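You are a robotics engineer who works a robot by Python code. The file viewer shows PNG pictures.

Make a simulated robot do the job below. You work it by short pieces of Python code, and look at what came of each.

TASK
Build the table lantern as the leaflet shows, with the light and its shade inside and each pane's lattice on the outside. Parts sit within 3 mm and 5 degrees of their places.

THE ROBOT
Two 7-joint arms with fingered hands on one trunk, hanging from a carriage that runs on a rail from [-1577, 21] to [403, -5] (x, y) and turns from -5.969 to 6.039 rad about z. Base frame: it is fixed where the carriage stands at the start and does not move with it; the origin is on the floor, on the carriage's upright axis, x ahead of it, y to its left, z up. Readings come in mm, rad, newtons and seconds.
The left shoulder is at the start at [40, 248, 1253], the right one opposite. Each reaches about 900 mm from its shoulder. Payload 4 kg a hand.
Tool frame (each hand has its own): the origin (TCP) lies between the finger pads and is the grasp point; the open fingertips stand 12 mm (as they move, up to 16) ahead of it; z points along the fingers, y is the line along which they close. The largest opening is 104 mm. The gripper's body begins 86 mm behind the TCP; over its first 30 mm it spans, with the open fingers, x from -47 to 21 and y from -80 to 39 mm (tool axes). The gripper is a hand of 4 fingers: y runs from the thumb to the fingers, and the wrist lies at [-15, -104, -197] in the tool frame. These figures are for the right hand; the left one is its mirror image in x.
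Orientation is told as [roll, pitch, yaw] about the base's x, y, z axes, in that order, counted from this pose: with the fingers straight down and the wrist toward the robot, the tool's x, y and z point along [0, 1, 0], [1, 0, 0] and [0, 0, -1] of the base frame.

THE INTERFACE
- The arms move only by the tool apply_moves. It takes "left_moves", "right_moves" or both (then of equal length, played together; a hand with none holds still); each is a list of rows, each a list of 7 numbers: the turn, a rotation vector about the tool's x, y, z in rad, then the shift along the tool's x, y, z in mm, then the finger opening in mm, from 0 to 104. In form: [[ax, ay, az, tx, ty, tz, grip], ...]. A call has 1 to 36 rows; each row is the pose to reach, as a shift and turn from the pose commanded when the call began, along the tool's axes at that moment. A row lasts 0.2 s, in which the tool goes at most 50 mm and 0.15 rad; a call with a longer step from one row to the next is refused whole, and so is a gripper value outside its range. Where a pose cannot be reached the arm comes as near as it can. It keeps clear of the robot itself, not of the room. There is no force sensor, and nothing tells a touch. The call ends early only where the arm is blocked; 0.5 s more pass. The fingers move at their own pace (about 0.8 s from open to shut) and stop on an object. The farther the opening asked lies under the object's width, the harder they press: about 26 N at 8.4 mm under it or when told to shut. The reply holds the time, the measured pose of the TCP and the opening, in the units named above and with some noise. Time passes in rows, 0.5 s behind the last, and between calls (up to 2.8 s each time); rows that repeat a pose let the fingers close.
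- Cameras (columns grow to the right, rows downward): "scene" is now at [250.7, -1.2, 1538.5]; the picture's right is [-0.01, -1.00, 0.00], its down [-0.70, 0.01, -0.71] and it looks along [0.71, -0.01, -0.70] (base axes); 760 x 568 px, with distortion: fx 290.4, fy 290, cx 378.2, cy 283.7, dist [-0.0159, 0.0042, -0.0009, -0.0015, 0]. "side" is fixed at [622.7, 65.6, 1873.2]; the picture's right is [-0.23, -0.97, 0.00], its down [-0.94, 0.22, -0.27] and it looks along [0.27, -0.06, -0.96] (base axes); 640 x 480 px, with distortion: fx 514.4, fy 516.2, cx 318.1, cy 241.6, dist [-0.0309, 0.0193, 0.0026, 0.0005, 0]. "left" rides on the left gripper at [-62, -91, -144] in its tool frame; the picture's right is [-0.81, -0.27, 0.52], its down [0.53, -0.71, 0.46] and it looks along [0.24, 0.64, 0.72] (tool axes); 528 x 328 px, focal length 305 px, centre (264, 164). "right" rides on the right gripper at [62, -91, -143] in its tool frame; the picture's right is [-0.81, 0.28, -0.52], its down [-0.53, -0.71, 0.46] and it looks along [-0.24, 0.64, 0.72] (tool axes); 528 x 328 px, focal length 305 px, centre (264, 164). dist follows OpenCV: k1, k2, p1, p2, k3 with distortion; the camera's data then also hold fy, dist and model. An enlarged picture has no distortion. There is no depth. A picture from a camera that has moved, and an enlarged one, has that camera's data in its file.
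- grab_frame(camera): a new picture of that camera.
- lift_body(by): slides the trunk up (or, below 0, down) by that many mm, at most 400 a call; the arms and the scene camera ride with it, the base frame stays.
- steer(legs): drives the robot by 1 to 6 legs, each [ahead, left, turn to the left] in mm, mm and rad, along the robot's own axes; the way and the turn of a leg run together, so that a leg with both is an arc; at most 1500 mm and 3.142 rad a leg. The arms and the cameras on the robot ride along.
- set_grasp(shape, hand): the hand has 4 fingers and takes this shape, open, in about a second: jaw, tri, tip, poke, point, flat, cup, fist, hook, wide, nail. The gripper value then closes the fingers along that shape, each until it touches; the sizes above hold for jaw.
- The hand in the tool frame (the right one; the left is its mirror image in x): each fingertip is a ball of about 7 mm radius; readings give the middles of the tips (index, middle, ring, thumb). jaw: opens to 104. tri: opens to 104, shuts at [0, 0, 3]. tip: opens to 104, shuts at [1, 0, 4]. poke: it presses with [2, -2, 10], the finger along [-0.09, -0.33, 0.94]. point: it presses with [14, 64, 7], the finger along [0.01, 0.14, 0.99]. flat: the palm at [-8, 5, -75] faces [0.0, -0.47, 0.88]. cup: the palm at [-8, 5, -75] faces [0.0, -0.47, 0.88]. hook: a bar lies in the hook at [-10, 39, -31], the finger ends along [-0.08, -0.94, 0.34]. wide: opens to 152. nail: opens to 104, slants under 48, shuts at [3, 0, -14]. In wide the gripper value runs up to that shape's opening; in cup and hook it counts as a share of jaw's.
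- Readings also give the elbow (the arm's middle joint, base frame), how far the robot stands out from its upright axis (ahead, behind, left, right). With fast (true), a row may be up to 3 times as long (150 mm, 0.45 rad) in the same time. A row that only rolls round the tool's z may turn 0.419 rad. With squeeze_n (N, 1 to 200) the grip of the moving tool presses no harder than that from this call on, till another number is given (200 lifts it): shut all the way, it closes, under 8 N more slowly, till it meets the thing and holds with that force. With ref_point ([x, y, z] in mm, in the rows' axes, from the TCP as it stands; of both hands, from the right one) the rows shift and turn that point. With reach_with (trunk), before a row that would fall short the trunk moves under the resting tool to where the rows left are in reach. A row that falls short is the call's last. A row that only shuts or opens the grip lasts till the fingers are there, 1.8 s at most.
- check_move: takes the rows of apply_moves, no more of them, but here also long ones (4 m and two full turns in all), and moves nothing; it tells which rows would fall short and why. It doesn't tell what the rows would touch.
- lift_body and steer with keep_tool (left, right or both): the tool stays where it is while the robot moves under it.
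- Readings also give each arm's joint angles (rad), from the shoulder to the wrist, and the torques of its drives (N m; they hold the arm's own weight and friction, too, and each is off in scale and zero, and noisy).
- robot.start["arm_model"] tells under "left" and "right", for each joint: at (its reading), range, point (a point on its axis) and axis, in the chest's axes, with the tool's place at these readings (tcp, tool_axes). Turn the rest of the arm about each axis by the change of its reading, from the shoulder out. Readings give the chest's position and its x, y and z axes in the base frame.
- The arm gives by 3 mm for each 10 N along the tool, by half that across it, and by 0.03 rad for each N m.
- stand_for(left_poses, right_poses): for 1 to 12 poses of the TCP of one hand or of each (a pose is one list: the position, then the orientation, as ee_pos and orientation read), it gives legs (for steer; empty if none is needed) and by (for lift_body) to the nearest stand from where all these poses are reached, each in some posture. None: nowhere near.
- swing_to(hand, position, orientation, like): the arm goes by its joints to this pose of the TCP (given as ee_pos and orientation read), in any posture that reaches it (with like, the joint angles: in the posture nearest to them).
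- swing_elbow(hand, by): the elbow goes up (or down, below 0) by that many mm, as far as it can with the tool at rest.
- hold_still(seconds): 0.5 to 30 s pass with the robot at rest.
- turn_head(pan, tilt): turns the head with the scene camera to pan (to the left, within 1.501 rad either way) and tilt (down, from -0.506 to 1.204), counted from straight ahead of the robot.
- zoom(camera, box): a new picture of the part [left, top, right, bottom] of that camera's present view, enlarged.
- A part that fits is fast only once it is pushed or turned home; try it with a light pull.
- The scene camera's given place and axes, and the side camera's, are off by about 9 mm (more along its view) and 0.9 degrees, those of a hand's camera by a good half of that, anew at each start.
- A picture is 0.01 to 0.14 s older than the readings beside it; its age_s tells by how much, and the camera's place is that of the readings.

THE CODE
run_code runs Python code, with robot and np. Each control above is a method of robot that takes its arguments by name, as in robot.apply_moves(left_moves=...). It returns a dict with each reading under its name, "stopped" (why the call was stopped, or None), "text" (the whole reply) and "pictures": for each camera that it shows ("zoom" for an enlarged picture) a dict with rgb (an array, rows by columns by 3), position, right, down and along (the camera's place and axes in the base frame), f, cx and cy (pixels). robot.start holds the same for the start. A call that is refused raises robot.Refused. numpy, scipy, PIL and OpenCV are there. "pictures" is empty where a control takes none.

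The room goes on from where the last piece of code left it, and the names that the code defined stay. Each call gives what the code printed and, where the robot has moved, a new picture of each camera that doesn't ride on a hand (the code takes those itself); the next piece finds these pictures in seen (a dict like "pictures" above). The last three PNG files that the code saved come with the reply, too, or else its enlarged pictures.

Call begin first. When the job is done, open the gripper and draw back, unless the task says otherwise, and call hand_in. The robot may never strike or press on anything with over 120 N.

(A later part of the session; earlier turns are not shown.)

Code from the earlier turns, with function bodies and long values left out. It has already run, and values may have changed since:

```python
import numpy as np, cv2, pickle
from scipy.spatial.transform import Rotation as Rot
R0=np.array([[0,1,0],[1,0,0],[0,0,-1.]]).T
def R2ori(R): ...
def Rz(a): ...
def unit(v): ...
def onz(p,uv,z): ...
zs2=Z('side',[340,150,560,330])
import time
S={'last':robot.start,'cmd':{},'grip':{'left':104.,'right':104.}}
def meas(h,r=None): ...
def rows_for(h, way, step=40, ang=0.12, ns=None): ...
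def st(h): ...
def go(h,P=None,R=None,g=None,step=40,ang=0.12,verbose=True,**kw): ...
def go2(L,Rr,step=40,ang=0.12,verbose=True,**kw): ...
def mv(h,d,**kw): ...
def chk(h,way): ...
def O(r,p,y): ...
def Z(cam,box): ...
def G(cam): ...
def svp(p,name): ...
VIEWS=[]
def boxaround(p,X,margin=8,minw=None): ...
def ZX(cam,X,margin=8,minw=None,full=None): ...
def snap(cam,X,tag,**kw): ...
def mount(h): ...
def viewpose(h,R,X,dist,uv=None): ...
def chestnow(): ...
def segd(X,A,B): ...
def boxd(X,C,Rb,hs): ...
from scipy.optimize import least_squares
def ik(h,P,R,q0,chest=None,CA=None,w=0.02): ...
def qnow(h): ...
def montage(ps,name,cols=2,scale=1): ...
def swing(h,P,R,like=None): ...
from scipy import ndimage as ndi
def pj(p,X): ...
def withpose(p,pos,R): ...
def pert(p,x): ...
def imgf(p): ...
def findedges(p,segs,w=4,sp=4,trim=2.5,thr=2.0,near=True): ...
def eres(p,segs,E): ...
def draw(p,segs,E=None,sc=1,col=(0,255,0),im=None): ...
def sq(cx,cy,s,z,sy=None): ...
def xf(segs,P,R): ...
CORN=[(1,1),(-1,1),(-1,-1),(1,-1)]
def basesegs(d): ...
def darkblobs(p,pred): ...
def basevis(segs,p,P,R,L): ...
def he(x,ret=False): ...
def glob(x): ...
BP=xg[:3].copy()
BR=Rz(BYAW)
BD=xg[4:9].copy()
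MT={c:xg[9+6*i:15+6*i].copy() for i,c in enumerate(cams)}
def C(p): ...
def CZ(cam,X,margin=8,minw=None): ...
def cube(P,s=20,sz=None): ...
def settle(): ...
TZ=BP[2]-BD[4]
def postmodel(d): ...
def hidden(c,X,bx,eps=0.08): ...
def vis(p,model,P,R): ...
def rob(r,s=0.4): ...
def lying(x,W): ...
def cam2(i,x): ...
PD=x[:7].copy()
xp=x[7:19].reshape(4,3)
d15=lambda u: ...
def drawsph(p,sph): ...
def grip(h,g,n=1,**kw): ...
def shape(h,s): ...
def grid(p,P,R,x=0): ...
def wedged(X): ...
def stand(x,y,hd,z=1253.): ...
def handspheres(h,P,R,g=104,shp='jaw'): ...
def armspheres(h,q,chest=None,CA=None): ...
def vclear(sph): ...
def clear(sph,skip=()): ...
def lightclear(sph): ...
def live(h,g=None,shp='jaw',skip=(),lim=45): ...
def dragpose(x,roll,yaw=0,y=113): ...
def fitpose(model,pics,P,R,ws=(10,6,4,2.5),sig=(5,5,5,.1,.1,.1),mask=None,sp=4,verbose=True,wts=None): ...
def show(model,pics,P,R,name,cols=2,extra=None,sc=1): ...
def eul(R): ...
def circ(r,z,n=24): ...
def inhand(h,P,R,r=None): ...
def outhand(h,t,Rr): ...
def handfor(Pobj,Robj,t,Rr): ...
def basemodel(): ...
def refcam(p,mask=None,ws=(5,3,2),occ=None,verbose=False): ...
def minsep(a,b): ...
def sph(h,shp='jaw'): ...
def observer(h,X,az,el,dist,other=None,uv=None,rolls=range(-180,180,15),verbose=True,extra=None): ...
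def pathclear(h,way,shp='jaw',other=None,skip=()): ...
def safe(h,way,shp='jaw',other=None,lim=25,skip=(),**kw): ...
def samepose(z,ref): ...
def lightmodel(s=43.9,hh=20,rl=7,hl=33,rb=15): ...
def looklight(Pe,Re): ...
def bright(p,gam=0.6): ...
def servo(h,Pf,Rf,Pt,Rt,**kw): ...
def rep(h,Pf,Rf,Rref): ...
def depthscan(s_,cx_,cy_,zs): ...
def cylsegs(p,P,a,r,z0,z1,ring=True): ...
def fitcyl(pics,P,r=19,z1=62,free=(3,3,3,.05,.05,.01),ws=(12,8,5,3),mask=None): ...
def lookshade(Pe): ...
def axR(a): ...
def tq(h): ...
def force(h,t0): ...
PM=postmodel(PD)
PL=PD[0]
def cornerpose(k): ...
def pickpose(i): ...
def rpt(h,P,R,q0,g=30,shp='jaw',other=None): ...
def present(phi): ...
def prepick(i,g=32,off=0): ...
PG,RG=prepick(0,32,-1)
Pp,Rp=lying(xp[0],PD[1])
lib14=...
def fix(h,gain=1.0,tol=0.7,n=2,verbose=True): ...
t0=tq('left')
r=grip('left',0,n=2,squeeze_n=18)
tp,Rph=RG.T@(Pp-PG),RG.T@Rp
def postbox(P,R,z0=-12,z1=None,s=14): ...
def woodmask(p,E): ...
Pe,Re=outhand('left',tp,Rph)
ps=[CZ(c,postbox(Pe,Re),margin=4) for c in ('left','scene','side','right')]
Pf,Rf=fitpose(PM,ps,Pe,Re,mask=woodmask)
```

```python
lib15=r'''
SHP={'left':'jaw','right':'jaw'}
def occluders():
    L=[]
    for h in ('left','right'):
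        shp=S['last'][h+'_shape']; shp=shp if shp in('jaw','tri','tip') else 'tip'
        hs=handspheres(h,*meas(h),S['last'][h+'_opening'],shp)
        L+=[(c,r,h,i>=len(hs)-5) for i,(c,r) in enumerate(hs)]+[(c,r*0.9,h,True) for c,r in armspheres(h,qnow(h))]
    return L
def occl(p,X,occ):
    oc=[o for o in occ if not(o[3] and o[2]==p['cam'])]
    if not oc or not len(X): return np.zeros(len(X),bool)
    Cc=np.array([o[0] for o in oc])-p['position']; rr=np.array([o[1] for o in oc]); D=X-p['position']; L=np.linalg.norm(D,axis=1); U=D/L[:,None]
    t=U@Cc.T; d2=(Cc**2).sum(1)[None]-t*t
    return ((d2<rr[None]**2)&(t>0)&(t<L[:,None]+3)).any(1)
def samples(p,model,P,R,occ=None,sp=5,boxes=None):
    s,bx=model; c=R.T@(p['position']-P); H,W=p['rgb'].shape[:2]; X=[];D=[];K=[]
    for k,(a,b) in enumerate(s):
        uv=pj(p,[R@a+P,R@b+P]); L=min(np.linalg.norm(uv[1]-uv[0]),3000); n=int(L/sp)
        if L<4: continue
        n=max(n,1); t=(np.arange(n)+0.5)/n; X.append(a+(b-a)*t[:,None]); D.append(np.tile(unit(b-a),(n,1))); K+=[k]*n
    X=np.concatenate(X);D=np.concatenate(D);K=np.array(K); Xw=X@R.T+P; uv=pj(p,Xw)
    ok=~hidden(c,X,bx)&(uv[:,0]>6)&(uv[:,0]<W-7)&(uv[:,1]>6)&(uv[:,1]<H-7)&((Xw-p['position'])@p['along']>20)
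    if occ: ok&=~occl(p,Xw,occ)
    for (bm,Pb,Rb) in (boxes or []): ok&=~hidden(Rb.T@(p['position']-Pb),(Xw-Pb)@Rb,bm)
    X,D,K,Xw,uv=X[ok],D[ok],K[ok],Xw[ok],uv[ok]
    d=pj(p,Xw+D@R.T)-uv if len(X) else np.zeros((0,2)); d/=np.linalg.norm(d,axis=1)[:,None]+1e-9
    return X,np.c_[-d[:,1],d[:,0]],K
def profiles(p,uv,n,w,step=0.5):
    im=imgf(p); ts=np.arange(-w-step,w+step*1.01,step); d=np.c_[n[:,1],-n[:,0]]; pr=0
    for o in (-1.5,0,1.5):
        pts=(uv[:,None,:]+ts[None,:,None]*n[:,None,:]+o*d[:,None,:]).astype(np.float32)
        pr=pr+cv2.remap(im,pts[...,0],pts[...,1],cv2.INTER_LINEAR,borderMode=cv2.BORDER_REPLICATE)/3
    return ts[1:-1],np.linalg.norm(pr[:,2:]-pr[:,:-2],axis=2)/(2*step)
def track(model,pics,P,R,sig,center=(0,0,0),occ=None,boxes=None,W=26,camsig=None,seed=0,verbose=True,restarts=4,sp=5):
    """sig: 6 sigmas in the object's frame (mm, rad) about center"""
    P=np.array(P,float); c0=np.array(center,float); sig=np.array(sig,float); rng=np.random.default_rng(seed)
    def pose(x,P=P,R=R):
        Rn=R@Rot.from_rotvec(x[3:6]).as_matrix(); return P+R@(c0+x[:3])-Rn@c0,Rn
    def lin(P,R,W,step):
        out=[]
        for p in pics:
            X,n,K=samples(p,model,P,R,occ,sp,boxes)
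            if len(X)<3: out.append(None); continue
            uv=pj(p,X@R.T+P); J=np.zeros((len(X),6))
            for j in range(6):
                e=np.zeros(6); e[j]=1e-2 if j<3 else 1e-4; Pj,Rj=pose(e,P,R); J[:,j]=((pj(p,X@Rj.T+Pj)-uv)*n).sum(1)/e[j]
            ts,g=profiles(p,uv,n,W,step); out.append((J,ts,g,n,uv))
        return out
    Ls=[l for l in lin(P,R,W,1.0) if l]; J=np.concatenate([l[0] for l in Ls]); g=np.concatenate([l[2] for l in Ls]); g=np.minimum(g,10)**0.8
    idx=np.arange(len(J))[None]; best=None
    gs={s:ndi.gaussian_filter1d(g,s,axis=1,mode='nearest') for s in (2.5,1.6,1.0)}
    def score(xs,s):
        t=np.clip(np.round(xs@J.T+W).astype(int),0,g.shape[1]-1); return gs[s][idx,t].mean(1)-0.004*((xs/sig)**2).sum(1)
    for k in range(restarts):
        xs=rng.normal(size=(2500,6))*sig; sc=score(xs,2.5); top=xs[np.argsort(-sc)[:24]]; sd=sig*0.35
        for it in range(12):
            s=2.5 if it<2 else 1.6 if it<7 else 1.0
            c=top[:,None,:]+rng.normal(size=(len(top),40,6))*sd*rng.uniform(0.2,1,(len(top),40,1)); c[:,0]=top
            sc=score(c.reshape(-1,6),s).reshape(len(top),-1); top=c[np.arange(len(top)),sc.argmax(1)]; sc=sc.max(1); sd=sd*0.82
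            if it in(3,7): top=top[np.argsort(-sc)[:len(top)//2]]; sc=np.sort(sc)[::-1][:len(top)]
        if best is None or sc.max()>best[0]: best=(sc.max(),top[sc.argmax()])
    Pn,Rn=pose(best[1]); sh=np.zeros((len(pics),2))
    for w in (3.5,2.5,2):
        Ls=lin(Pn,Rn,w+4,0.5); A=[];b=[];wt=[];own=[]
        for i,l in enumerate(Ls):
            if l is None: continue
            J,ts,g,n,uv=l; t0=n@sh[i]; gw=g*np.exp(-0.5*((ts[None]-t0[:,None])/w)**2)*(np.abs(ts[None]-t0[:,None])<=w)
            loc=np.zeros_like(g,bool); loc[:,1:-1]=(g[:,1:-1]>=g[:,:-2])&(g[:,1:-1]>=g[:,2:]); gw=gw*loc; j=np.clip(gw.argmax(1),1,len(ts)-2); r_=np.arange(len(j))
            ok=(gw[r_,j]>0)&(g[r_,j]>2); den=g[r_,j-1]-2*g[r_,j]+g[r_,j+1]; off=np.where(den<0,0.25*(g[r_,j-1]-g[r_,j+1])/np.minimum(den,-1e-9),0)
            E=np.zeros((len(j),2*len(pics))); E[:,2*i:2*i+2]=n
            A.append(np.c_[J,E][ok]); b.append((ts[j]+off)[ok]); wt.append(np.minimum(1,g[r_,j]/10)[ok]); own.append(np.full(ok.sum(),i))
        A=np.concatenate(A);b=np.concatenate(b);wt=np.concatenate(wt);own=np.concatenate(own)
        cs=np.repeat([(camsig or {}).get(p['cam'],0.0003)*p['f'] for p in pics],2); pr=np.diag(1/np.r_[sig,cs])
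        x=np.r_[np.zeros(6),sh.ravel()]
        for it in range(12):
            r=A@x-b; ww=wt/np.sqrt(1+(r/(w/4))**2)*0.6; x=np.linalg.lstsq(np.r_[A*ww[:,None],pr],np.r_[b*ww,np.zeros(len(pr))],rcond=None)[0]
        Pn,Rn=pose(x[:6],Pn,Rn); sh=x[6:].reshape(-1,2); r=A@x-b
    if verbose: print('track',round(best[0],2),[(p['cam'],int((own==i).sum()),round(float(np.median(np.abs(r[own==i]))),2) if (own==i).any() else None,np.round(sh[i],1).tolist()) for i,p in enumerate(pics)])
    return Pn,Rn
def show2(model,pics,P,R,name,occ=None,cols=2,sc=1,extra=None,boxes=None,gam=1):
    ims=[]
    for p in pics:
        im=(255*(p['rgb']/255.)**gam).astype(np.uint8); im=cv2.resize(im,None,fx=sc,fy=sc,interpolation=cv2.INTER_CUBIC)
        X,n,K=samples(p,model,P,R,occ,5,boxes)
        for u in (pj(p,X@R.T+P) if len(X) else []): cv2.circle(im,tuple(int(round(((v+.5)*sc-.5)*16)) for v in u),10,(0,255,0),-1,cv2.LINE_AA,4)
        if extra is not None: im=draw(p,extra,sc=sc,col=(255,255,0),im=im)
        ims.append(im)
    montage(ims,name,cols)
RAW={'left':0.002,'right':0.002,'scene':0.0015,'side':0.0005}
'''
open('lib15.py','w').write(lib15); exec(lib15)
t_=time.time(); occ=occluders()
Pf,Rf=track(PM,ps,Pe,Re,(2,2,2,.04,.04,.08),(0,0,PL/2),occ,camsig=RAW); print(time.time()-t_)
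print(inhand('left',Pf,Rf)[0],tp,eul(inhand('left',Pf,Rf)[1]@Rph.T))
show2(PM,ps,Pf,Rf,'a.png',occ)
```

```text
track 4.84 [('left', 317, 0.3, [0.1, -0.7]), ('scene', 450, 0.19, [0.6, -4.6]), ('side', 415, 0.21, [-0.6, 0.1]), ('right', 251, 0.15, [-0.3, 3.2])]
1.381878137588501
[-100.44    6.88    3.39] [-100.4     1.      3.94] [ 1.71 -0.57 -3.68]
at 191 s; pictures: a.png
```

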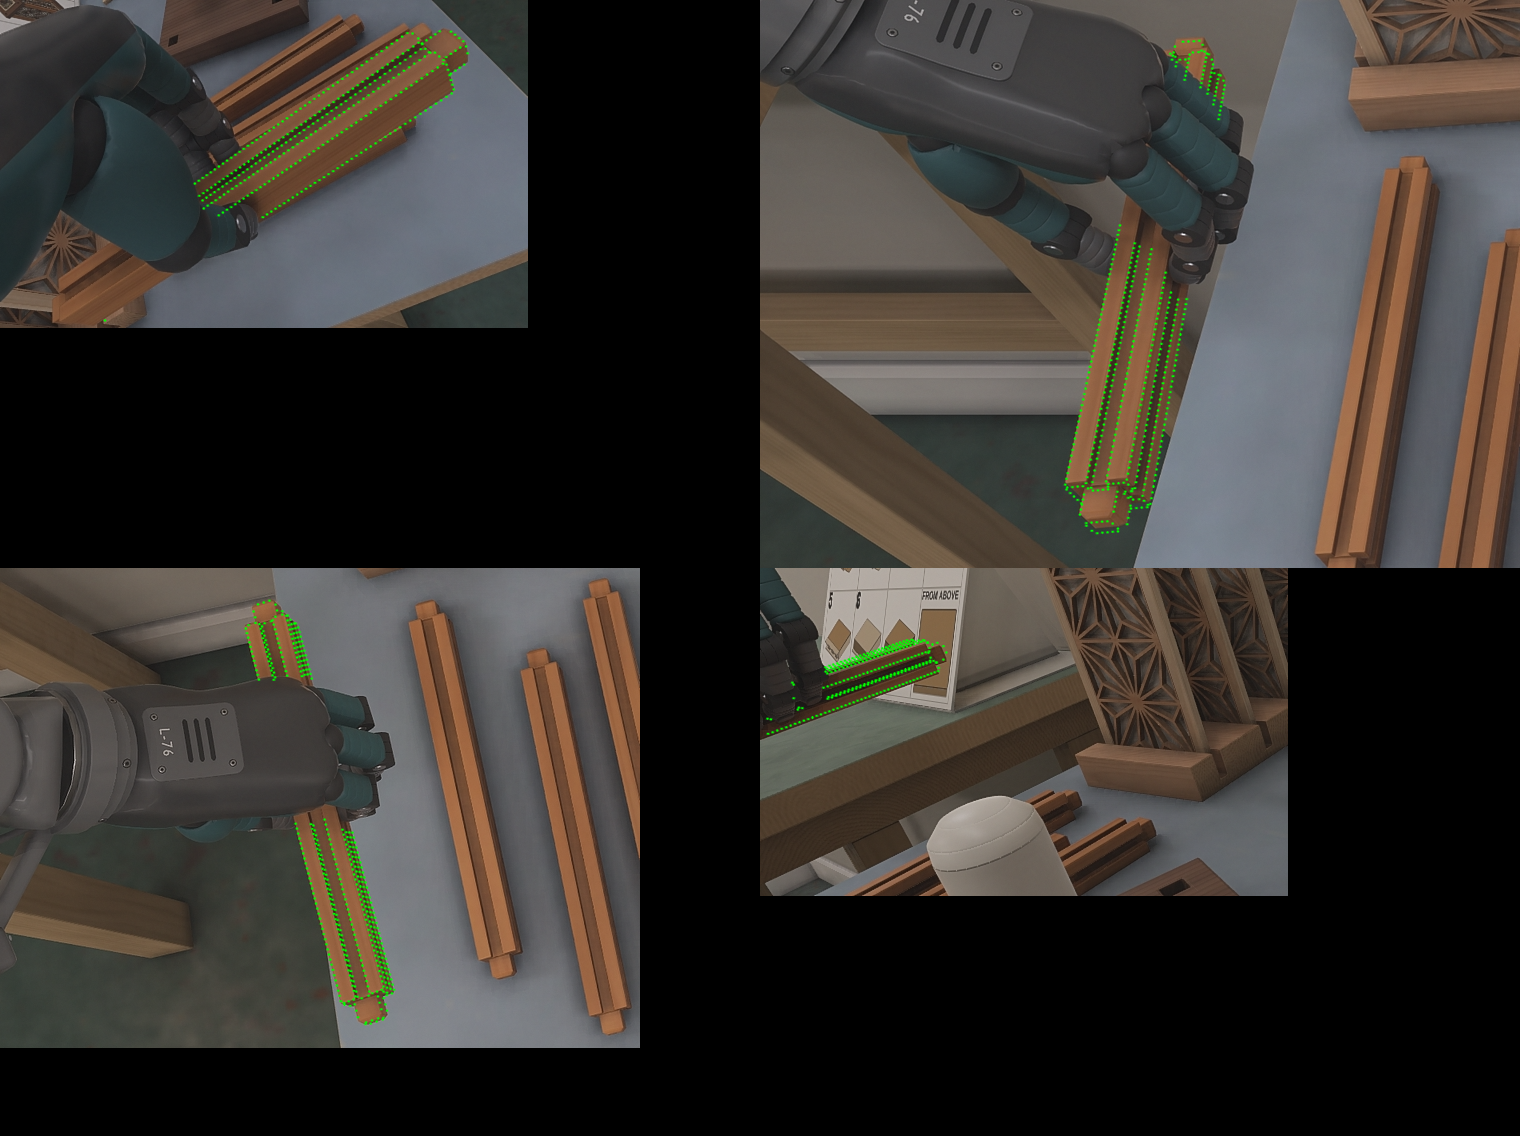

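```python
tp,Rph=inhand('left',Pf,Rf)
safe('right',[([800,-230,1150],O(20,0,30),None),([780,-80,1230],O(0,0,60),None)],other=sph('left'))
shape('right','tri'); grip('right',44)
def postsph(P,R): return [(P+R@[0,0,z],15) for z in np.linspace(-5,PL+5,9)]
def presentpose(c,yaw):
    Rpost=Rz(np.radians(yaw)); return handfor(np.array(c)-[0,0,PL/2],Rpost,tp,Rph)
Ph,Rh=presentpose([800,170,1040],150)
Pc,Rc=S['cmd']['left']
way=[(np.array([815,260,1045]),Rc,0),(Ph,Rh,0)]
print(min(min(vclear(postsph(P+R@tp,R@Rph)).values()) for P,R,g in rows_for('left',way)))
safe('left',way,other=sph('right','tri'),step=30,ang=0.1); settle(); st('left')
def lookpost(Pe,Re,cams,z0=-12,z1=None,sig=(2,2,2,.03,.03,.06),name='a.png',cz=None):
    ps=[CZ(c,postbox(Pe,Re,z0,z1),margin=4) for c in cams]; occ=occluders()
    Pf,Rf=track(PM,ps,Pe,Re,sig,(0,0,PL/2 if cz is None else cz),occ,camsig=RAW)
    if name: show2(PM,ps,Pf,Rf,name,occ)
    print('post',Pf,eul(Rf)); return Pf,Rf,ps
Pf,Rf,ps=lookpost(*outhand('left',tp,Rph),('left','right','scene','side'))
print(inhand('left',Pf,Rf)[0]-tp,eul(inhand('left',Pf,Rf)[1]@Rph.T))
```

```text
path {} 0.0 every row is in reach
right pos [ 779.2  -82.2 1230. ] ori [-0.1  0.1 59.8] open 103.7 err [-0.8 -2.2  0. ] [-0.08 -0.02 -0.18] q [ 1.91  0.74 -1.54  1.72  1.89 -1.14 -0.04] elb [ 532. -452. 1346.]
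30.596518296963154
path {} 0.0 every row is in reach
left pos [ 796.7  174.2 1039.2] ori [  90.9    3.6 -121.6] open 17.2 err [0.23 1.54 1.97] [-0.3  -0.23  0.02] q [ 0.08  0.76 -0.18  1.86  2.18 -0.87 -2.97] elb [ 346.  465. 1018.]
left pos [ 796.6  174.1 1039.4] ori [  90.8    3.5 -121.6] open 17.2 err [0.13 1.44 2.17] [-0.26 -0.06  0.03] q [ 0.08  0.76 -0.18  1.86  2.18 -0.87 -2.96] elb [ 346.  461. 1022.]
track 3.8 [('left', 253, 0.35, [-0.7, -0.9]), ('right', 304, 0.32, [1.3, 0.5]), ('scene', 524, 0.35, [1.1, -3.6]), ('side', 286, 0.79, [-1.5, 0.6])]
post [803.44 167.48 941.43] [  0.66   0.94 148.46]
[2.66 1.14 4.62] [-1.52  0.86 -0.48]
at 201 s; pictures: scene, side, a.png
```

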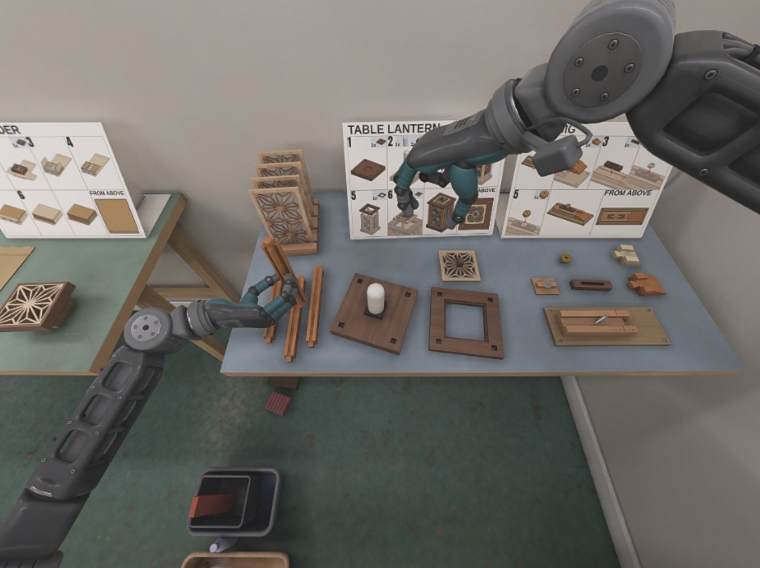

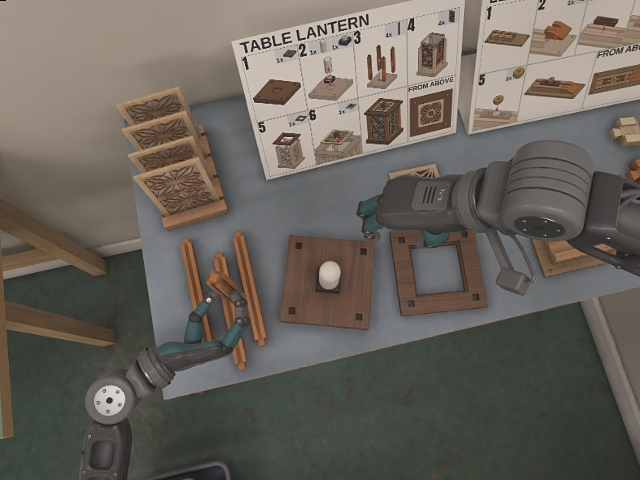

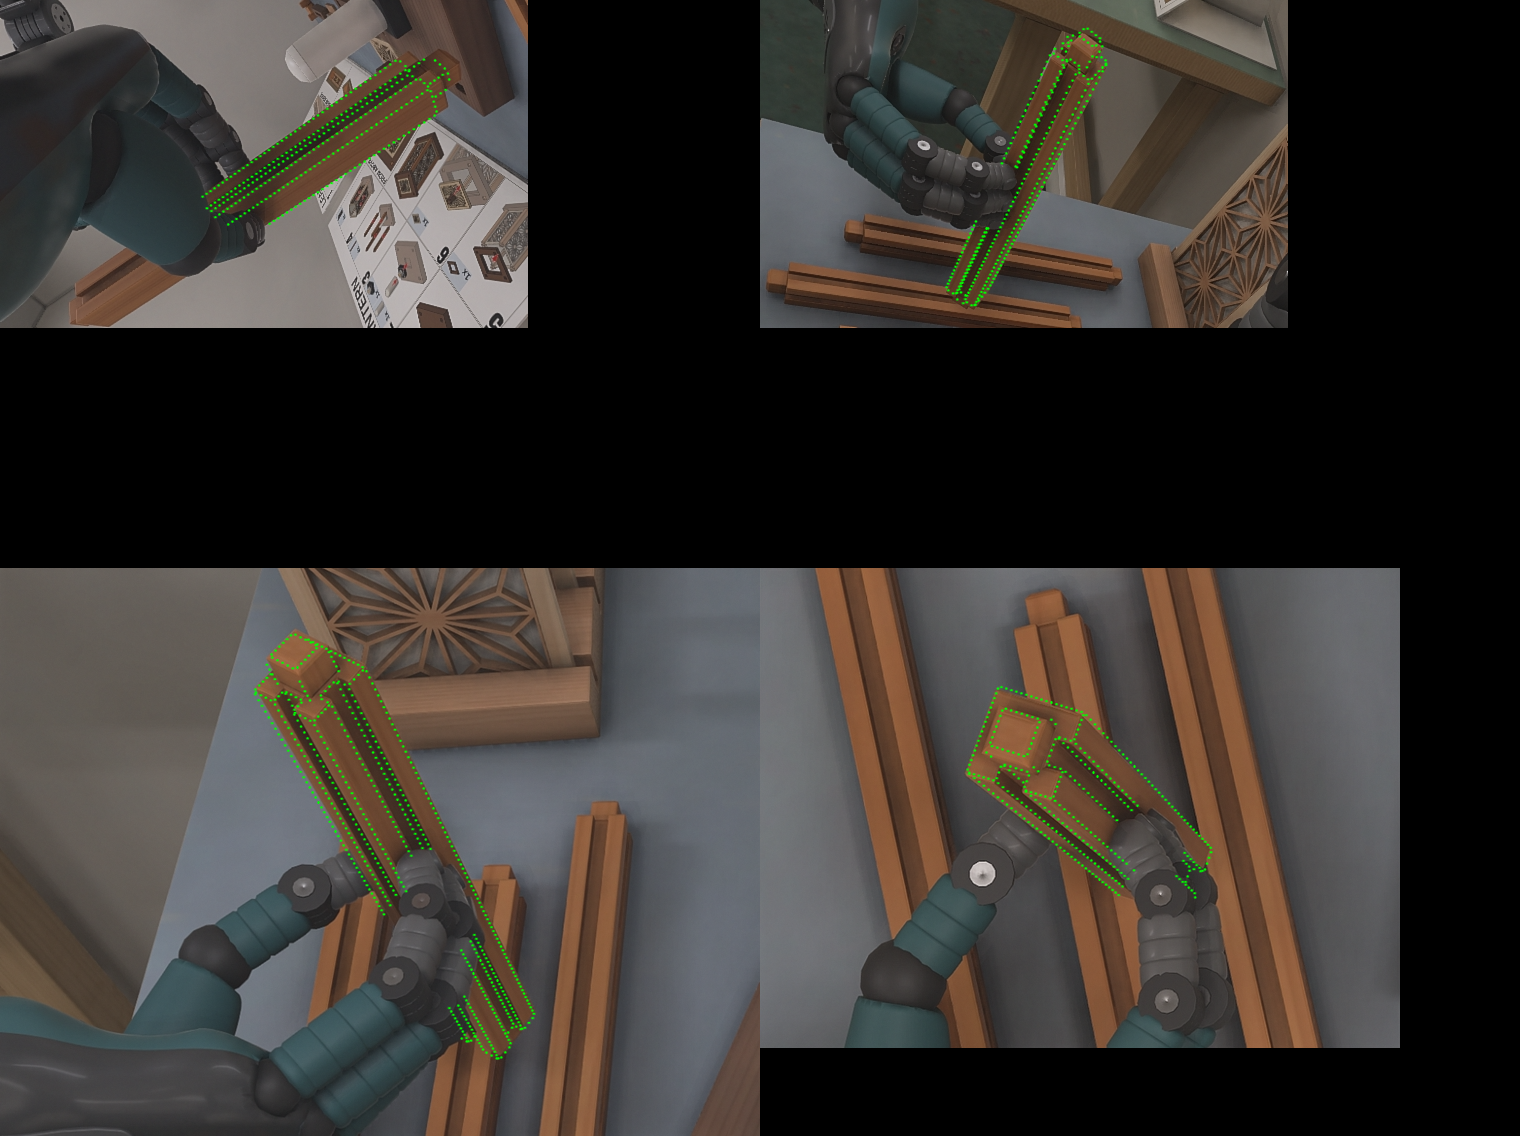

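```python
lib16=r'''
def framemodel(d):
    L,Ph,Hs,Ro,Ri,T,Rd=d; A=lambda *a:np.array(a,float); h=L/2
    s=sq(0,0,L,T)+sq(0,0,L,0)+sq(0,0,Ro,T)+sq(0,0,Ri,T-Rd)+sq(0,0,Ri,0)+sq(0,0,Ro,T-Rd)
    for a,b in CORN: s+=sq(a*Ph/2,b*Ph/2,Hs,T)
    for a,b in CORN: s.append((A(a*h,b*h,0),A(a*h,b*h,T)))
    bx=[]
    for r_,z in ((Ro/2,T),(Ri/2,T-Rd)):
        bx+=[((r_,-h,0),(h,h,z)),((-h,-h,0),(-r_,h,z)),((-h,r_,0),(h,h,z)),((-h,-h,0),(h,-r_,z))]
    return s,bx
def basemodel():
    L,Ph,Hs,Ps,T=BD; s=basesegs(BD); s=s[:4]+s[8:]; h=L/2
    s+=[(np.array([a*h,b*h,0.]),np.array([a*h,b*h,-T])) for a,b in CORN]
    return s,[((-h,-h,-T),(h,h,0)),((-22,-22,0),(22,22,14)),((-19,-19,0),(19,19,96))]
def silh(p,model,P,R,idx):
    return model
def refcam2(p,refs,occ=None,boxes=None,ws=(5,3,2),verbose=False,sig=None):
    x=np.zeros(6); sig=np.r_[[0.9]*3,[0.002]*3] if sig is None else sig
    for w in ws:
        q=pert(p,x); w=w*max(1,p['f']/1100); Xs=[];ns=[]
        for m,P,R in refs:
            X,n,K=samples(q,m,P,R,occ,5,boxes); Xs.append(X@R.T+P); ns.append(n)
        X=np.concatenate(Xs); n=np.concatenate(ns)
        if len(X)<15: 
            if verbose: print('refcam',p['cam'],'too few')
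            return q
        uv=pj(q,X); ts,g=profiles(q,uv,n,w+1); loc=np.zeros_like(g,bool); loc[:,1:-1]=(g[:,1:-1]>=g[:,:-2])&(g[:,1:-1]>=g[:,2:])
        gw=g*loc*np.exp(-0.5*(ts/(0.9*w))**2); j=np.clip(gw.argmax(1),1,len(ts)-2); r_=np.arange(len(j)); ok=(gw[r_,j]>0)&(g[r_,j]>2.5)
        den=g[r_,j-1]-2*g[r_,j]+g[r_,j+1]; off=np.where(den<0,0.25*(g[r_,j-1]-g[r_,j+1])/np.minimum(den,-1e-9),0)
        T=(uv+n*(ts[j]+off)[:,None])[ok]; X=X[ok]; n=n[ok]; wt=np.minimum(1,g[r_,j]/10)[ok]
        f=lambda x:((pj(pert(p,x),X)-T)*n).sum(1)
        x=least_squares(lambda x:np.r_[rob(f(x)*wt,w/5)*0.5,x/sig],x,x_scale=[1,1,1,.002,.002,.002],max_nfev=20).x
    if verbose: print('refcam',p['cam'],len(X),x[:3],x[3:]*1000,round(float(np.median(np.abs(f(x)))),2))
    q=pert(p,x); q['_x']=x; return q
'''
open('lib16.py','w').write(lib16); exec(lib16)
fv=[C(v) for v in VIEWS if v['tag']=='frame']
print([onz(fv[1],u,TZ+15) for u in [(0,0)]])
FD=np.array([170,128.4,12.9,102,92,16,5.]); 
zs2c=C(dict(zs2,cam='side'))
hc=np.array([onz(zs2c,u,TZ+16) for u in [(189,241),(213,409),(387,392),(356,225)]]); FP=hc.mean(0); FP[2]=TZ; FY=np.arctan2(*((hc[0]-hc[1])+(hc[3]-hc[2]))[[1,0]]); print(FP,np.degrees(FY))
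x=np.r_[FD,FP[:2],FY,np.zeros(2*len(fv))]
cam2=lambda i,x:pert(fv[i],np.r_[0,0,0,x[10+2*i:12+2*i],0]); fp=lambda x:(np.r_[x[7:9],TZ],Rz(x[9]))
for w in (7,5,4,3,2.5,2):
    Es=[findedges(cam2(i,x),vis(cam2(i,x),framemodel(x[:7]),*fp(x)),w) for i in range(len(fv))]
    f=lambda x:np.concatenate([rob(eres(cam2(i,x),xf(framemodel(x[:7])[0],*fp(x)),E),w/5) for i,E in enumerate(Es)]+[x[10:]/0.0005*np.repeat([1,10,1,1],2)])
    x=least_squares(f,x,x_scale='jac',max_nfev=12).x; print(x[:9],np.degrees(x[9]))
FD=x[:7].copy(); FP,FR=fp(x); FM=framemodel(FD)
show2(FM,[cam2(i,x) for i in range(len(fv))],FP,FR,'a.png',gam=0.7)
```

```text
[array([ 925.6 , -111.83,  878.56])]
[ 781.39 -219.12  863.56] -8.57856568360818
[ 169.93  128.02   12.89  104.77   94.13   13.01    5.15  781.73 -219.93] -8.46594492856567
[ 169.74  127.99   12.92  104.79   94.33   13.2     4.99  781.73 -219.9 ] -8.460326109814043
[ 169.7   127.98   12.92  104.73   94.37   13.25    5.02  781.74 -219.89] -8.455268955748203
[ 169.67  127.98   12.92  104.67   94.39   13.3     5.07  781.74 -219.87] -8.450464295188466
[ 169.65  127.98   12.92  104.62   94.41   13.33    5.1   781.7  -219.86] -8.448185223410205
[ 169.62  127.99   12.94  104.62   94.43   13.35    5.1   781.68 -219.86] -8.447279638881854
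at 201 s; pictures: a.png
```

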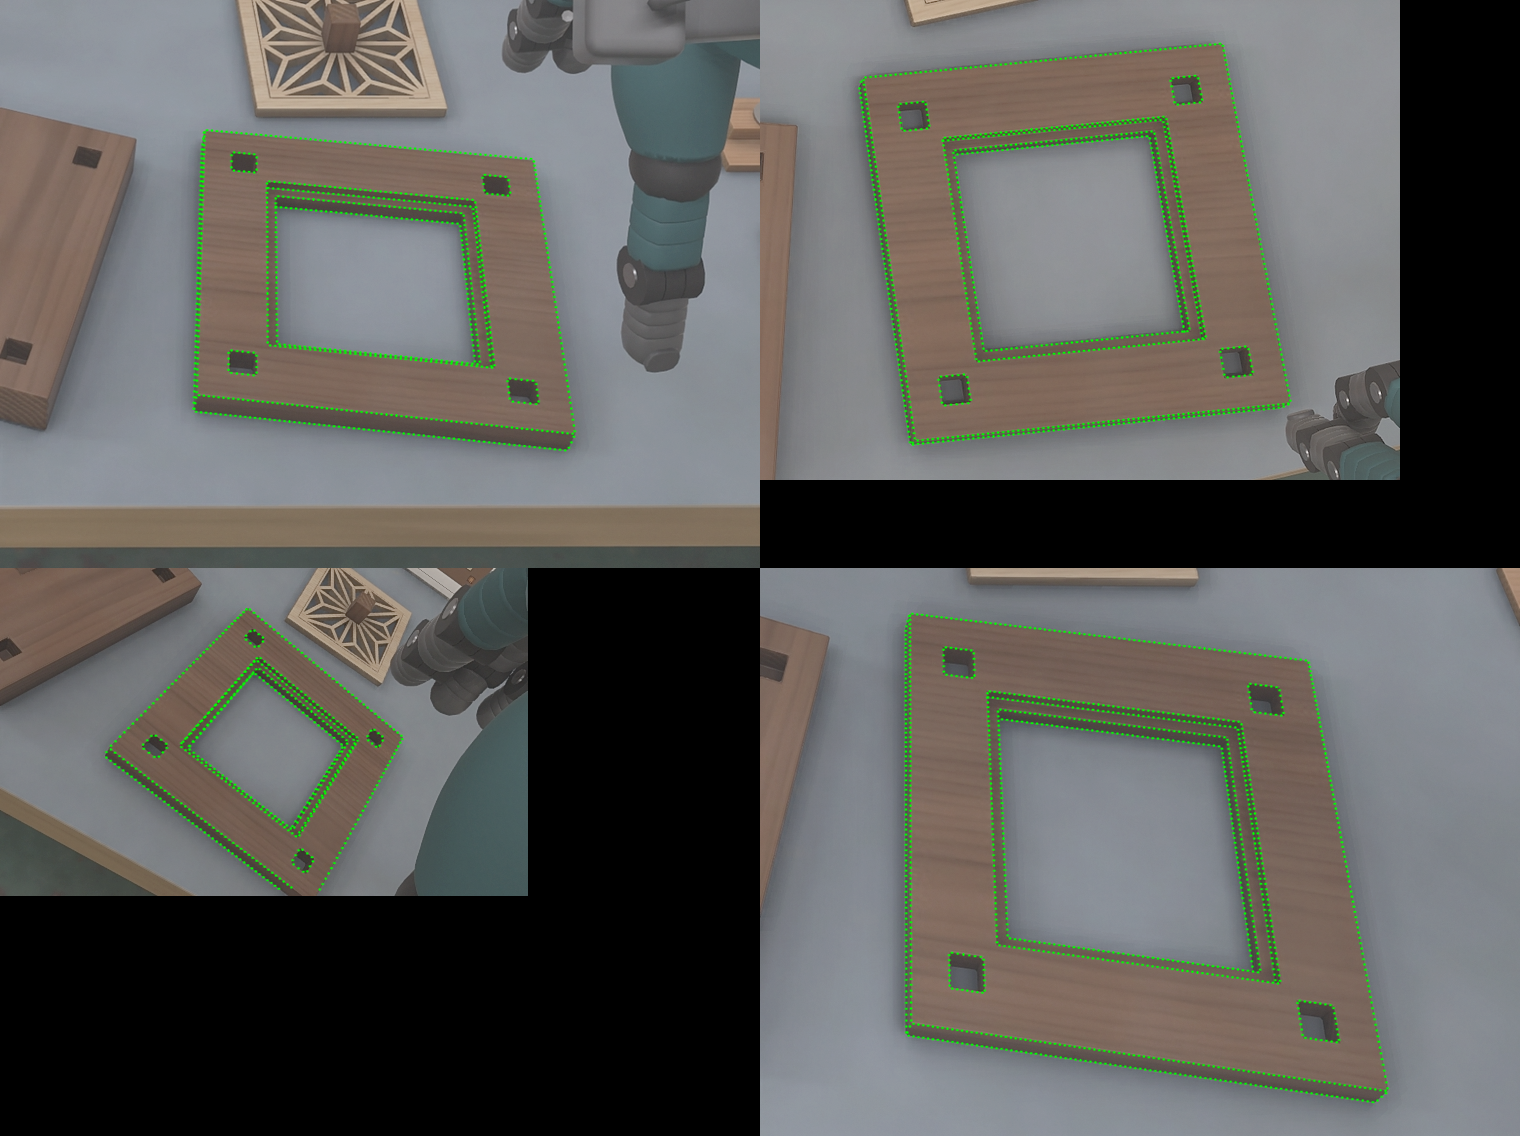

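```python
BM=basemodel()
def refs(): return [(BM,BP,BR)]+([(FM,FP,FR)] if FRAME_ON_TABLE else [])
FRAME_ON_TABLE=True
def refpic(cam,verbose=False,boxes=None):
    X=np.array([BP+BR@[a*88,b*88,-10] for a,b in CORN])
    if cam=='scene' and FRAME_ON_TABLE: X=np.r_[X,[FP+FR@[a*88,b*88,5] for a,b in CORN]]
    p=CZ(cam,X,margin=3)
    return p if cam=='side' else refcam2(p,refs(),occluders(),boxes,verbose=verbose,sig=np.r_[[1.5]*3,[0.003]*3] if cam=='scene' else None)
p=refpic('scene',True)
# base still in place?
pb=refpic('side'); Pb,Rb=track(BM,[pb],BP,BR,(1,1,.01,1e-4,1e-4,.01),occ=occluders(),camsig={'side':1e-6}); print(Pb-BP,eul(BR.T@Rb))
GD=14   # TCP this far below the shoulder
def toppose(P,R,delta):
    Rh=R@Rz(-np.radians(delta))@R0
    return P+R@[0,0,PL-GD+3.5],Rh
PT,RT=toppose(Pf,Rf,90); print(PT,np.degrees(R2ori(RT)))
safe('right',[(PT+[0,-60,80],RT,44),(PT+[0,0,50],RT,44)],'tri',other=sph('left')+postsph(Pf,Rf),lim=15,step=30); fix('right')
ref=refpic('scene',True)
def lookpost(Pe,Re,cams,z0=-12,z1=None,sig=(2,2,2,.03,.03,.06),name='a.png',cz=None,refd=('scene',),boxes=None,close=()):
    ps=[];occ=occluders(); cs=dict(RAW)
    for c in cams:
        z=CZ(c,postbox(Pe,Re,z0,z1),margin=4); zs=[z]+[CZ(c,postbox(Pe,Re,a,b),margin=3) for cc,a,b in close if cc==c]
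        if c in refd:
            ref=refpic(c,boxes=boxes); zs=[samepose(z,ref) for z in zs]; cs[c]=0.0004
        ps+=zs
    Pf,Rf=track(PM,ps,Pe,Re,sig,(0,0,PL/2 if cz is None else cz),occ,boxes,camsig=cs)
    if name: show2(PM,ps,Pf,Rf,name,occ,cols=3,boxes=boxes)
    print('post',Pf,eul(Rf)); return Pf,Rf,ps
Pf,Rf,ps=lookpost(Pf,Rf,('left','right','scene','side'),close=[('right',PL-25,PL+12),('left',-12,25)],sig=(2,2,3,.02,.02,.04))
print(inhand('left',Pf,Rf)[0]-tp,eul(inhand('left',Pf,Rf)[1]@Rph.T))
montage([ps[1],ps[3]],'b.png',scale=1.5)
```

```text
refcam scene 1184 [-0.22  4.08 -0.05] [ 3.57 -0.53 -1.19] 0.19
track 4.88 [('side', 502, 0.22, [-0.0, 0.0])]
[ 0.08 -0.03  0.  ] [-0.  0.  0.]
[ 801.88  171.09 1137.69] [-0.94  0.66 58.45]
path {'other': 20} 0.0 every row is in reach
right pos [ 804.   166.9 1184.6] ori [-0.9  0.7 58.2] open 44.5 err [ 2.12 -4.19 -3.09] [ 0.02  0.08 -0.24] q [ 1.89  0.04 -1.63  1.23  1.76 -1.01  0.19] elb [ 600. -239. 1353.]
right pos [ 802.   171.9 1189.7] ori [-0.9  0.9 58.6] open 44.5 err [0.12 0.81 2.01] [-0.13  0.17  0.1 ] q [ 1.89  0.03 -1.63  1.22  1.76 -1.02  0.18] elb [ 601. -235. 1355.]
refcam scene 1183 [-0.91  3.91 -0.02] [ 3.25  0.32 -1.23] 0.2
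track 3.32 [('left', 268, 0.17, [-0.2, -0.1]), ('left', 318, 0.34, [-0.0, 0.5]), ('right', 391, 0.52, [1.4, 2.9]), ('right', 376, 0.52, [2.2, 4.5]), ('scene', 518, 0.56, [-1.2, 0.6]), ('side', 132, 0.45, [0.1, -0.5])]
post [803.21 167.43 940.37] [  0.46   1.17 148.96]
[1.71 1.19 4.32] [-1.01  1.06 -0.27]
at 206 s; pictures: scene, side, b.png
```

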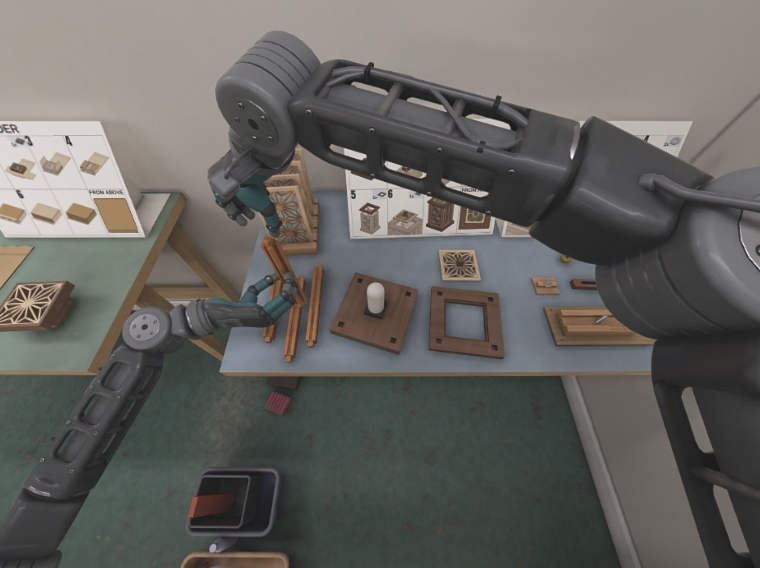

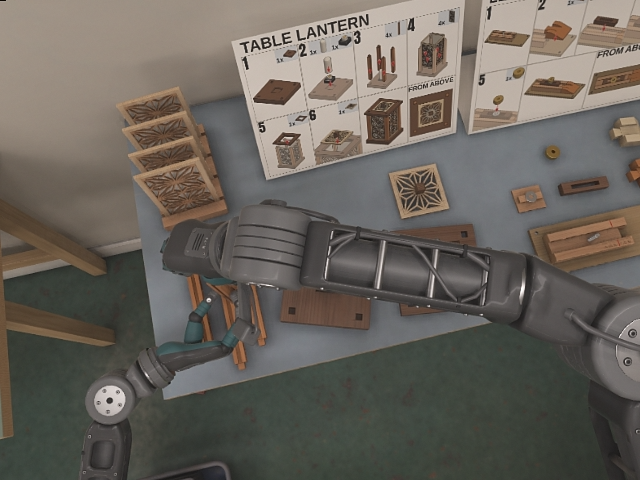

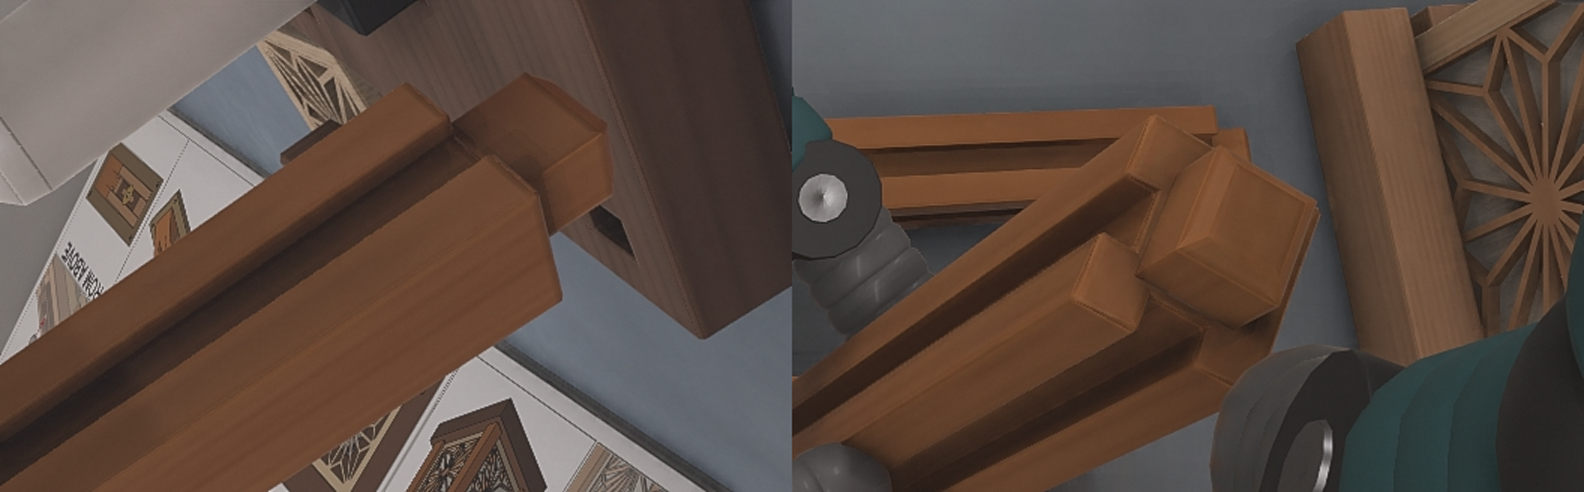

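```python
def compose(m,x):
    R1=Rot.from_rotvec(m[3:]).as_matrix(); return np.r_[m[:3]+R1@x[:3],Rot.from_matrix(R1@Rot.from_rotvec(x[3:]).as_matrix()).as_rotvec()]
MT['scene0']=MT['scene'].copy(); MT['scene']=compose(MT['scene'],np.array([-0.5,4,0,.0034,-0.0001,-.0012]))
PT,RT=toppose(Pf,Rf,90)
go('right',PT,RT,38,step=10); fix('right',gain=0.7,tol=0.9,n=1)
Pf,Rf,ps=lookpost(Pf,Rf,('right','left','scene'),close=[('right',PL-40,PL+12),('scene',PL-40,PL+12)],sig=(1,1,1,.01,.01,.02))
t_,R_=inhand('right',Pf+Rf@[0,0,PL-GD],Rf); print('post at fingertips',t_,eul(R_@(R0.T@Rz(np.pi/2)).T),S['last']['right_fingertips'])
montage([ps[1],ps[4]],'b.png')
```

```text
right pos [ 801.1  173.  1138.3] ori [-1.3  0.6 59.2] open 36.7 err [0.51 2.15 1.67] [-0.14 -0.02  0.24] q [ 1.82  0.04 -1.67  1.28  1.68 -0.94  0.22] elb [ 607. -240. 1334.]
right pos [ 799.7  171.7 1138.2] ori [-1.3  0.6 59. ] open 36.7 err [-0.89  0.85  1.57] [-0.22 -0.04  0.01] q [ 1.82  0.05 -1.67  1.28  1.68 -0.94  0.23] elb [ 606. -238. 1333.]
track 3.48 [('right', 367, 0.36, [-1.4, -1.3]), ('right', 405, 0.4, [-1.6, -1.6]), ('left', 259, 0.24, [-0.1, -0.0]), ('scene', 200, 0.86, [-0.5, 0.3]), ('scene', 157, 0.57, [1.4, -0.8])]
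post [804.2  165.69 939.26] [  0.41   1.25 148.13]
post at fingertips [-2.63 -1.32  6.26] [-0.2   0.08  0.84] [[8.7, 25.9, 3.9], [-8.7, 26.4, 4.4], [-25.0, -6.8, -56.1], [-0.4, -26.6, 3.3]]
at 208 s; pictures: scene, side, b.png
```

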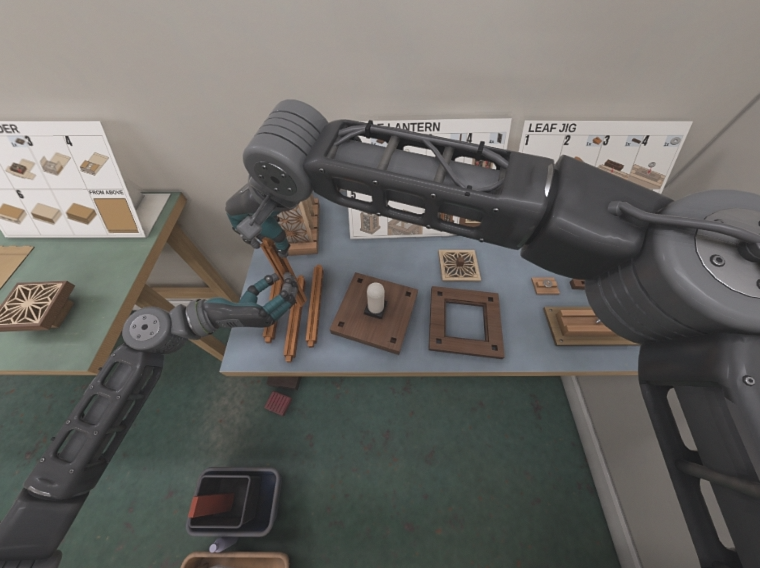

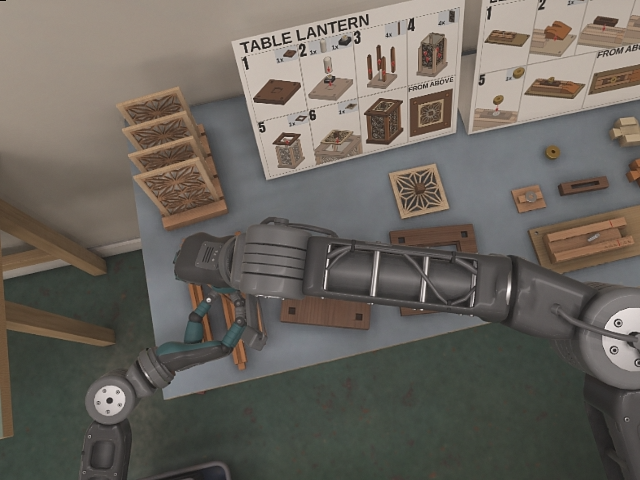

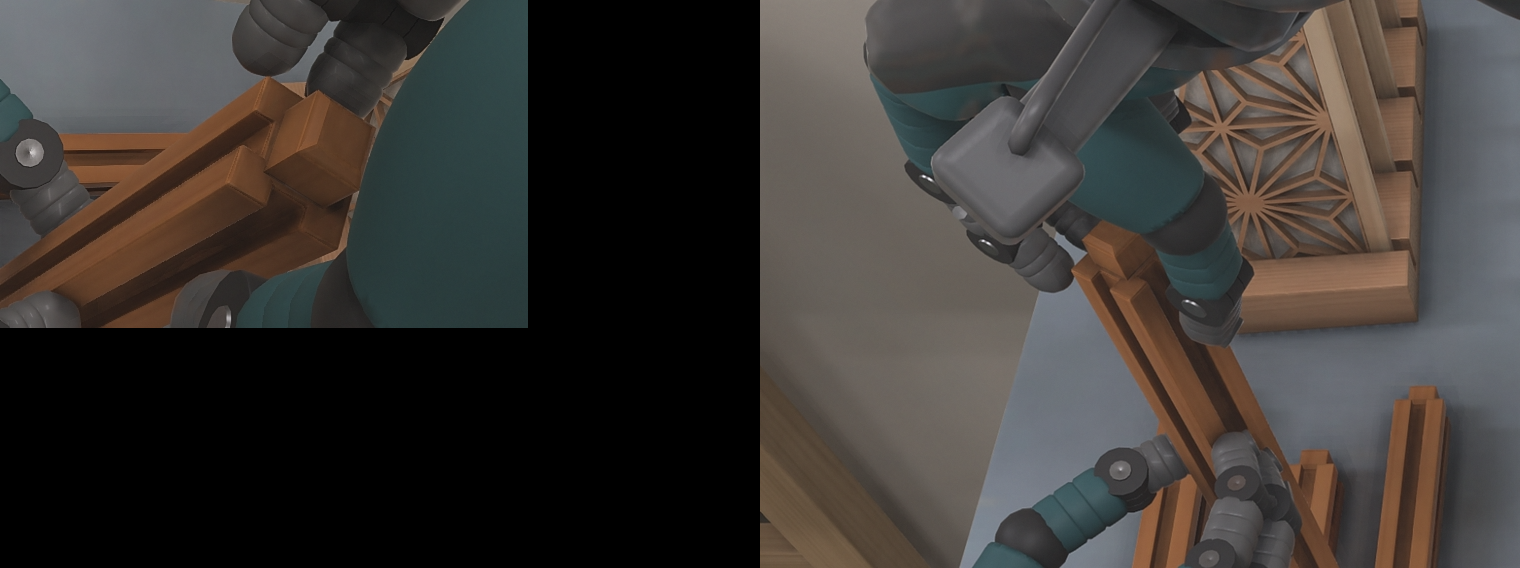

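```python
def center_top(Pf,Rf,delta,n=3):
    for i in range(n):
        t_,R_=inhand('right',Pf+Rf@[0,0,PL-GD],Rf); d=t_-[0,0,3.5]
        print('post at fingertips',t_,eul(R_@(R0.T@Rz(np.radians(delta))).T))
        if abs(d[0])<0.6 and abs(d[1])<1.2 and abs(d[2])<2.5: return Pf,Rf,True
        if i==n-1: break
        mv('right',S['cmd']['right'][1]@d*(1 if i==0 else 0.8),verbose=False); settle()
        Pf,Rf,ps=lookpost(Pf,Rf,('right','left','scene'),close=[('right',PL-40,PL+12),('scene',PL-40,PL+12)],sig=(1,1,1,.01,.01,.02))
    return Pf,Rf,False
Pf,Rf,ok=center_top(Pf,Rf,90); print(ok)
if ok:
    r=grip('right',0,n=2,squeeze_n=20); settle(); print(S['last']['right_opening'],S['last']['right_fingertips'])
    Pf,Rf,ps=lookpost(Pf,Rf,('right','left','scene'),close=[('right',PL-40,PL+12),('scene',PL-40,PL+12)],sig=(1,1,1,.01,.01,.03))
    t_,R_=inhand('right',Pf+Rf@[0,0,PL-GD],Rf); print('post at fingertips',t_,eul(R_@(R0.T@Rz(np.pi/2)).T))
    montage([ps[1],ps[4]],'b.png')
```

```text
post at fingertips [-2.63 -1.32  6.26] [-0.2   0.08  0.84]
track 3.54 [('right', 356, 0.27, [-0.7, -1.9]), ('right', 402, 0.3, [-0.7, -2.6]), ('left', 277, 0.4, [-0.7, -1.1]), ('scene', 206, 0.52, [0.5, -0.3]), ('scene', 155, 0.44, [0.6, -0.3])]
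post [804.87 165.19 937.02] [  0.69   1.23 148.21]
post at fingertips [0.84 0.81 5.11] [0.19 0.16 0.93]
track 3.43 [('right', 351, 0.28, [1.7, 2.7]), ('right', 411, 0.29, [2.6, 3.9]), ('left', 266, 0.16, [-0.2, -0.2]), ('scene', 275, 0.85, [-0.4, 0.1]), ('scene', 231, 0.85, [-1.3, 0.7])]
post [803.31 168.23 939.38] [  0.29   1.06 148.74]
post at fingertips [ 1.54  2.12 -0.31] [-0.22  0.32  0.4 ]
False
at 211 s; pictures: scene, side
```

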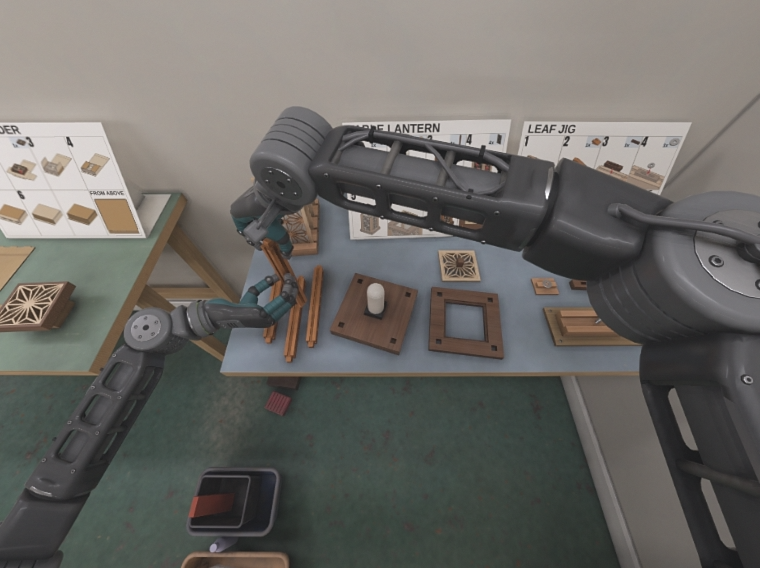

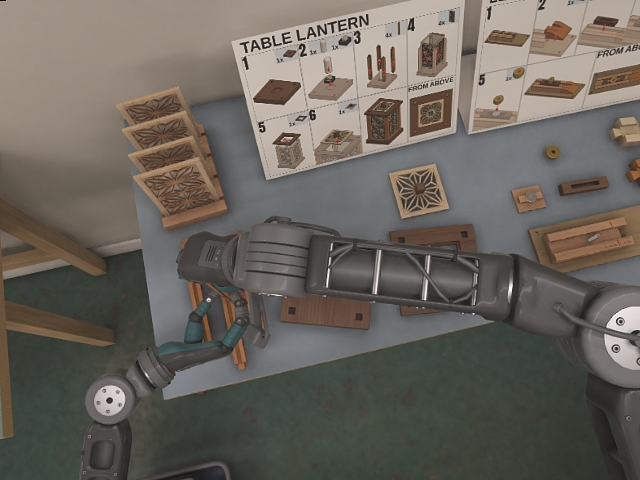

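```python
lib17=r'''
def calmount(h):
    t,Rc=mount(h); m=MT[h]; return t+Rc@m[:3],Rc@Rot.from_rotvec(m[3:]).as_matrix()
def handofpic(p):
    t,Rc=calmount(p['cam']); R=p['_R']@Rc.T; return p['position']-R@t,R
def intool(p,P,R):
    Ph,Rh=handofpic(p); return Rh.T@(P-Ph),Rh.T@R
'''
open('lib17.py','w').write(lib17); exec(lib17)
def monotop(Pe,Re,delta,name=None):
    z1=CZ('right',postbox(Pe,Re),margin=4); ps=[z1,samepose(CZ('right',postbox(Pe,Re,PL-45,PL+12),margin=3),z1)]; occ=occluders()
    Pf,Rf=track(PM,ps,Pe,Re,(2,2,2,.02,.02,.04),(0,0,PL-GD),occ,camsig={'right':1e-5})
    t_,R_=intool(z1,Pf+Rf@[0,0,PL-GD],Rf); print('mono: post at fingertips',t_,eul(R_@(R0.T@Rz(np.radians(delta))).T))
    if name:
        Ph,Rh=handofpic(z1); ex=sum([[(Ph+Rh@np.array(f)+7*(np.cos(a)*z1['right']+np.sin(a)*z1['down']),Ph+Rh@np.array(f)+7*(np.cos(a+.3)*z1['right']+np.sin(a+.3)*z1['down'])) for a in np.arange(0,6.28,.3)] for f in S['last']['right_fingertips']],[])
        show2(PM,ps,Pf,Rf,name,occ,sc=1.5,extra=ex,gam=0.7)
    return Pf,Rf,t_
for k in range(2): Pm,Rm,t_=monotop(Pf,Rf,90,'a.png')
print(S['last']['right_fingertips'])
```

```text
track 4.47 [('right', 355, 0.28, [-0.0, -0.0]), ('right', 395, 0.29, [0.0, 0.0])]
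mono: post at fingertips [1.97 0.98 1.77] [-0.05  0.17  0.69]
track 4.45 [('right', 354, 0.27, [-0.0, -0.0]), ('right', 388, 0.29, [0.0, 0.0])]
mono: post at fingertips [1.97 0.99 1.8 ] [-0.03  0.17  0.68]
[[8.7, 25.9, 3.9], [-8.7, 26.4, 4.4], [-25.0, -6.8, -56.1], [-0.4, -26.6, 3.3]]
at 211 s; pictures: a.png
```

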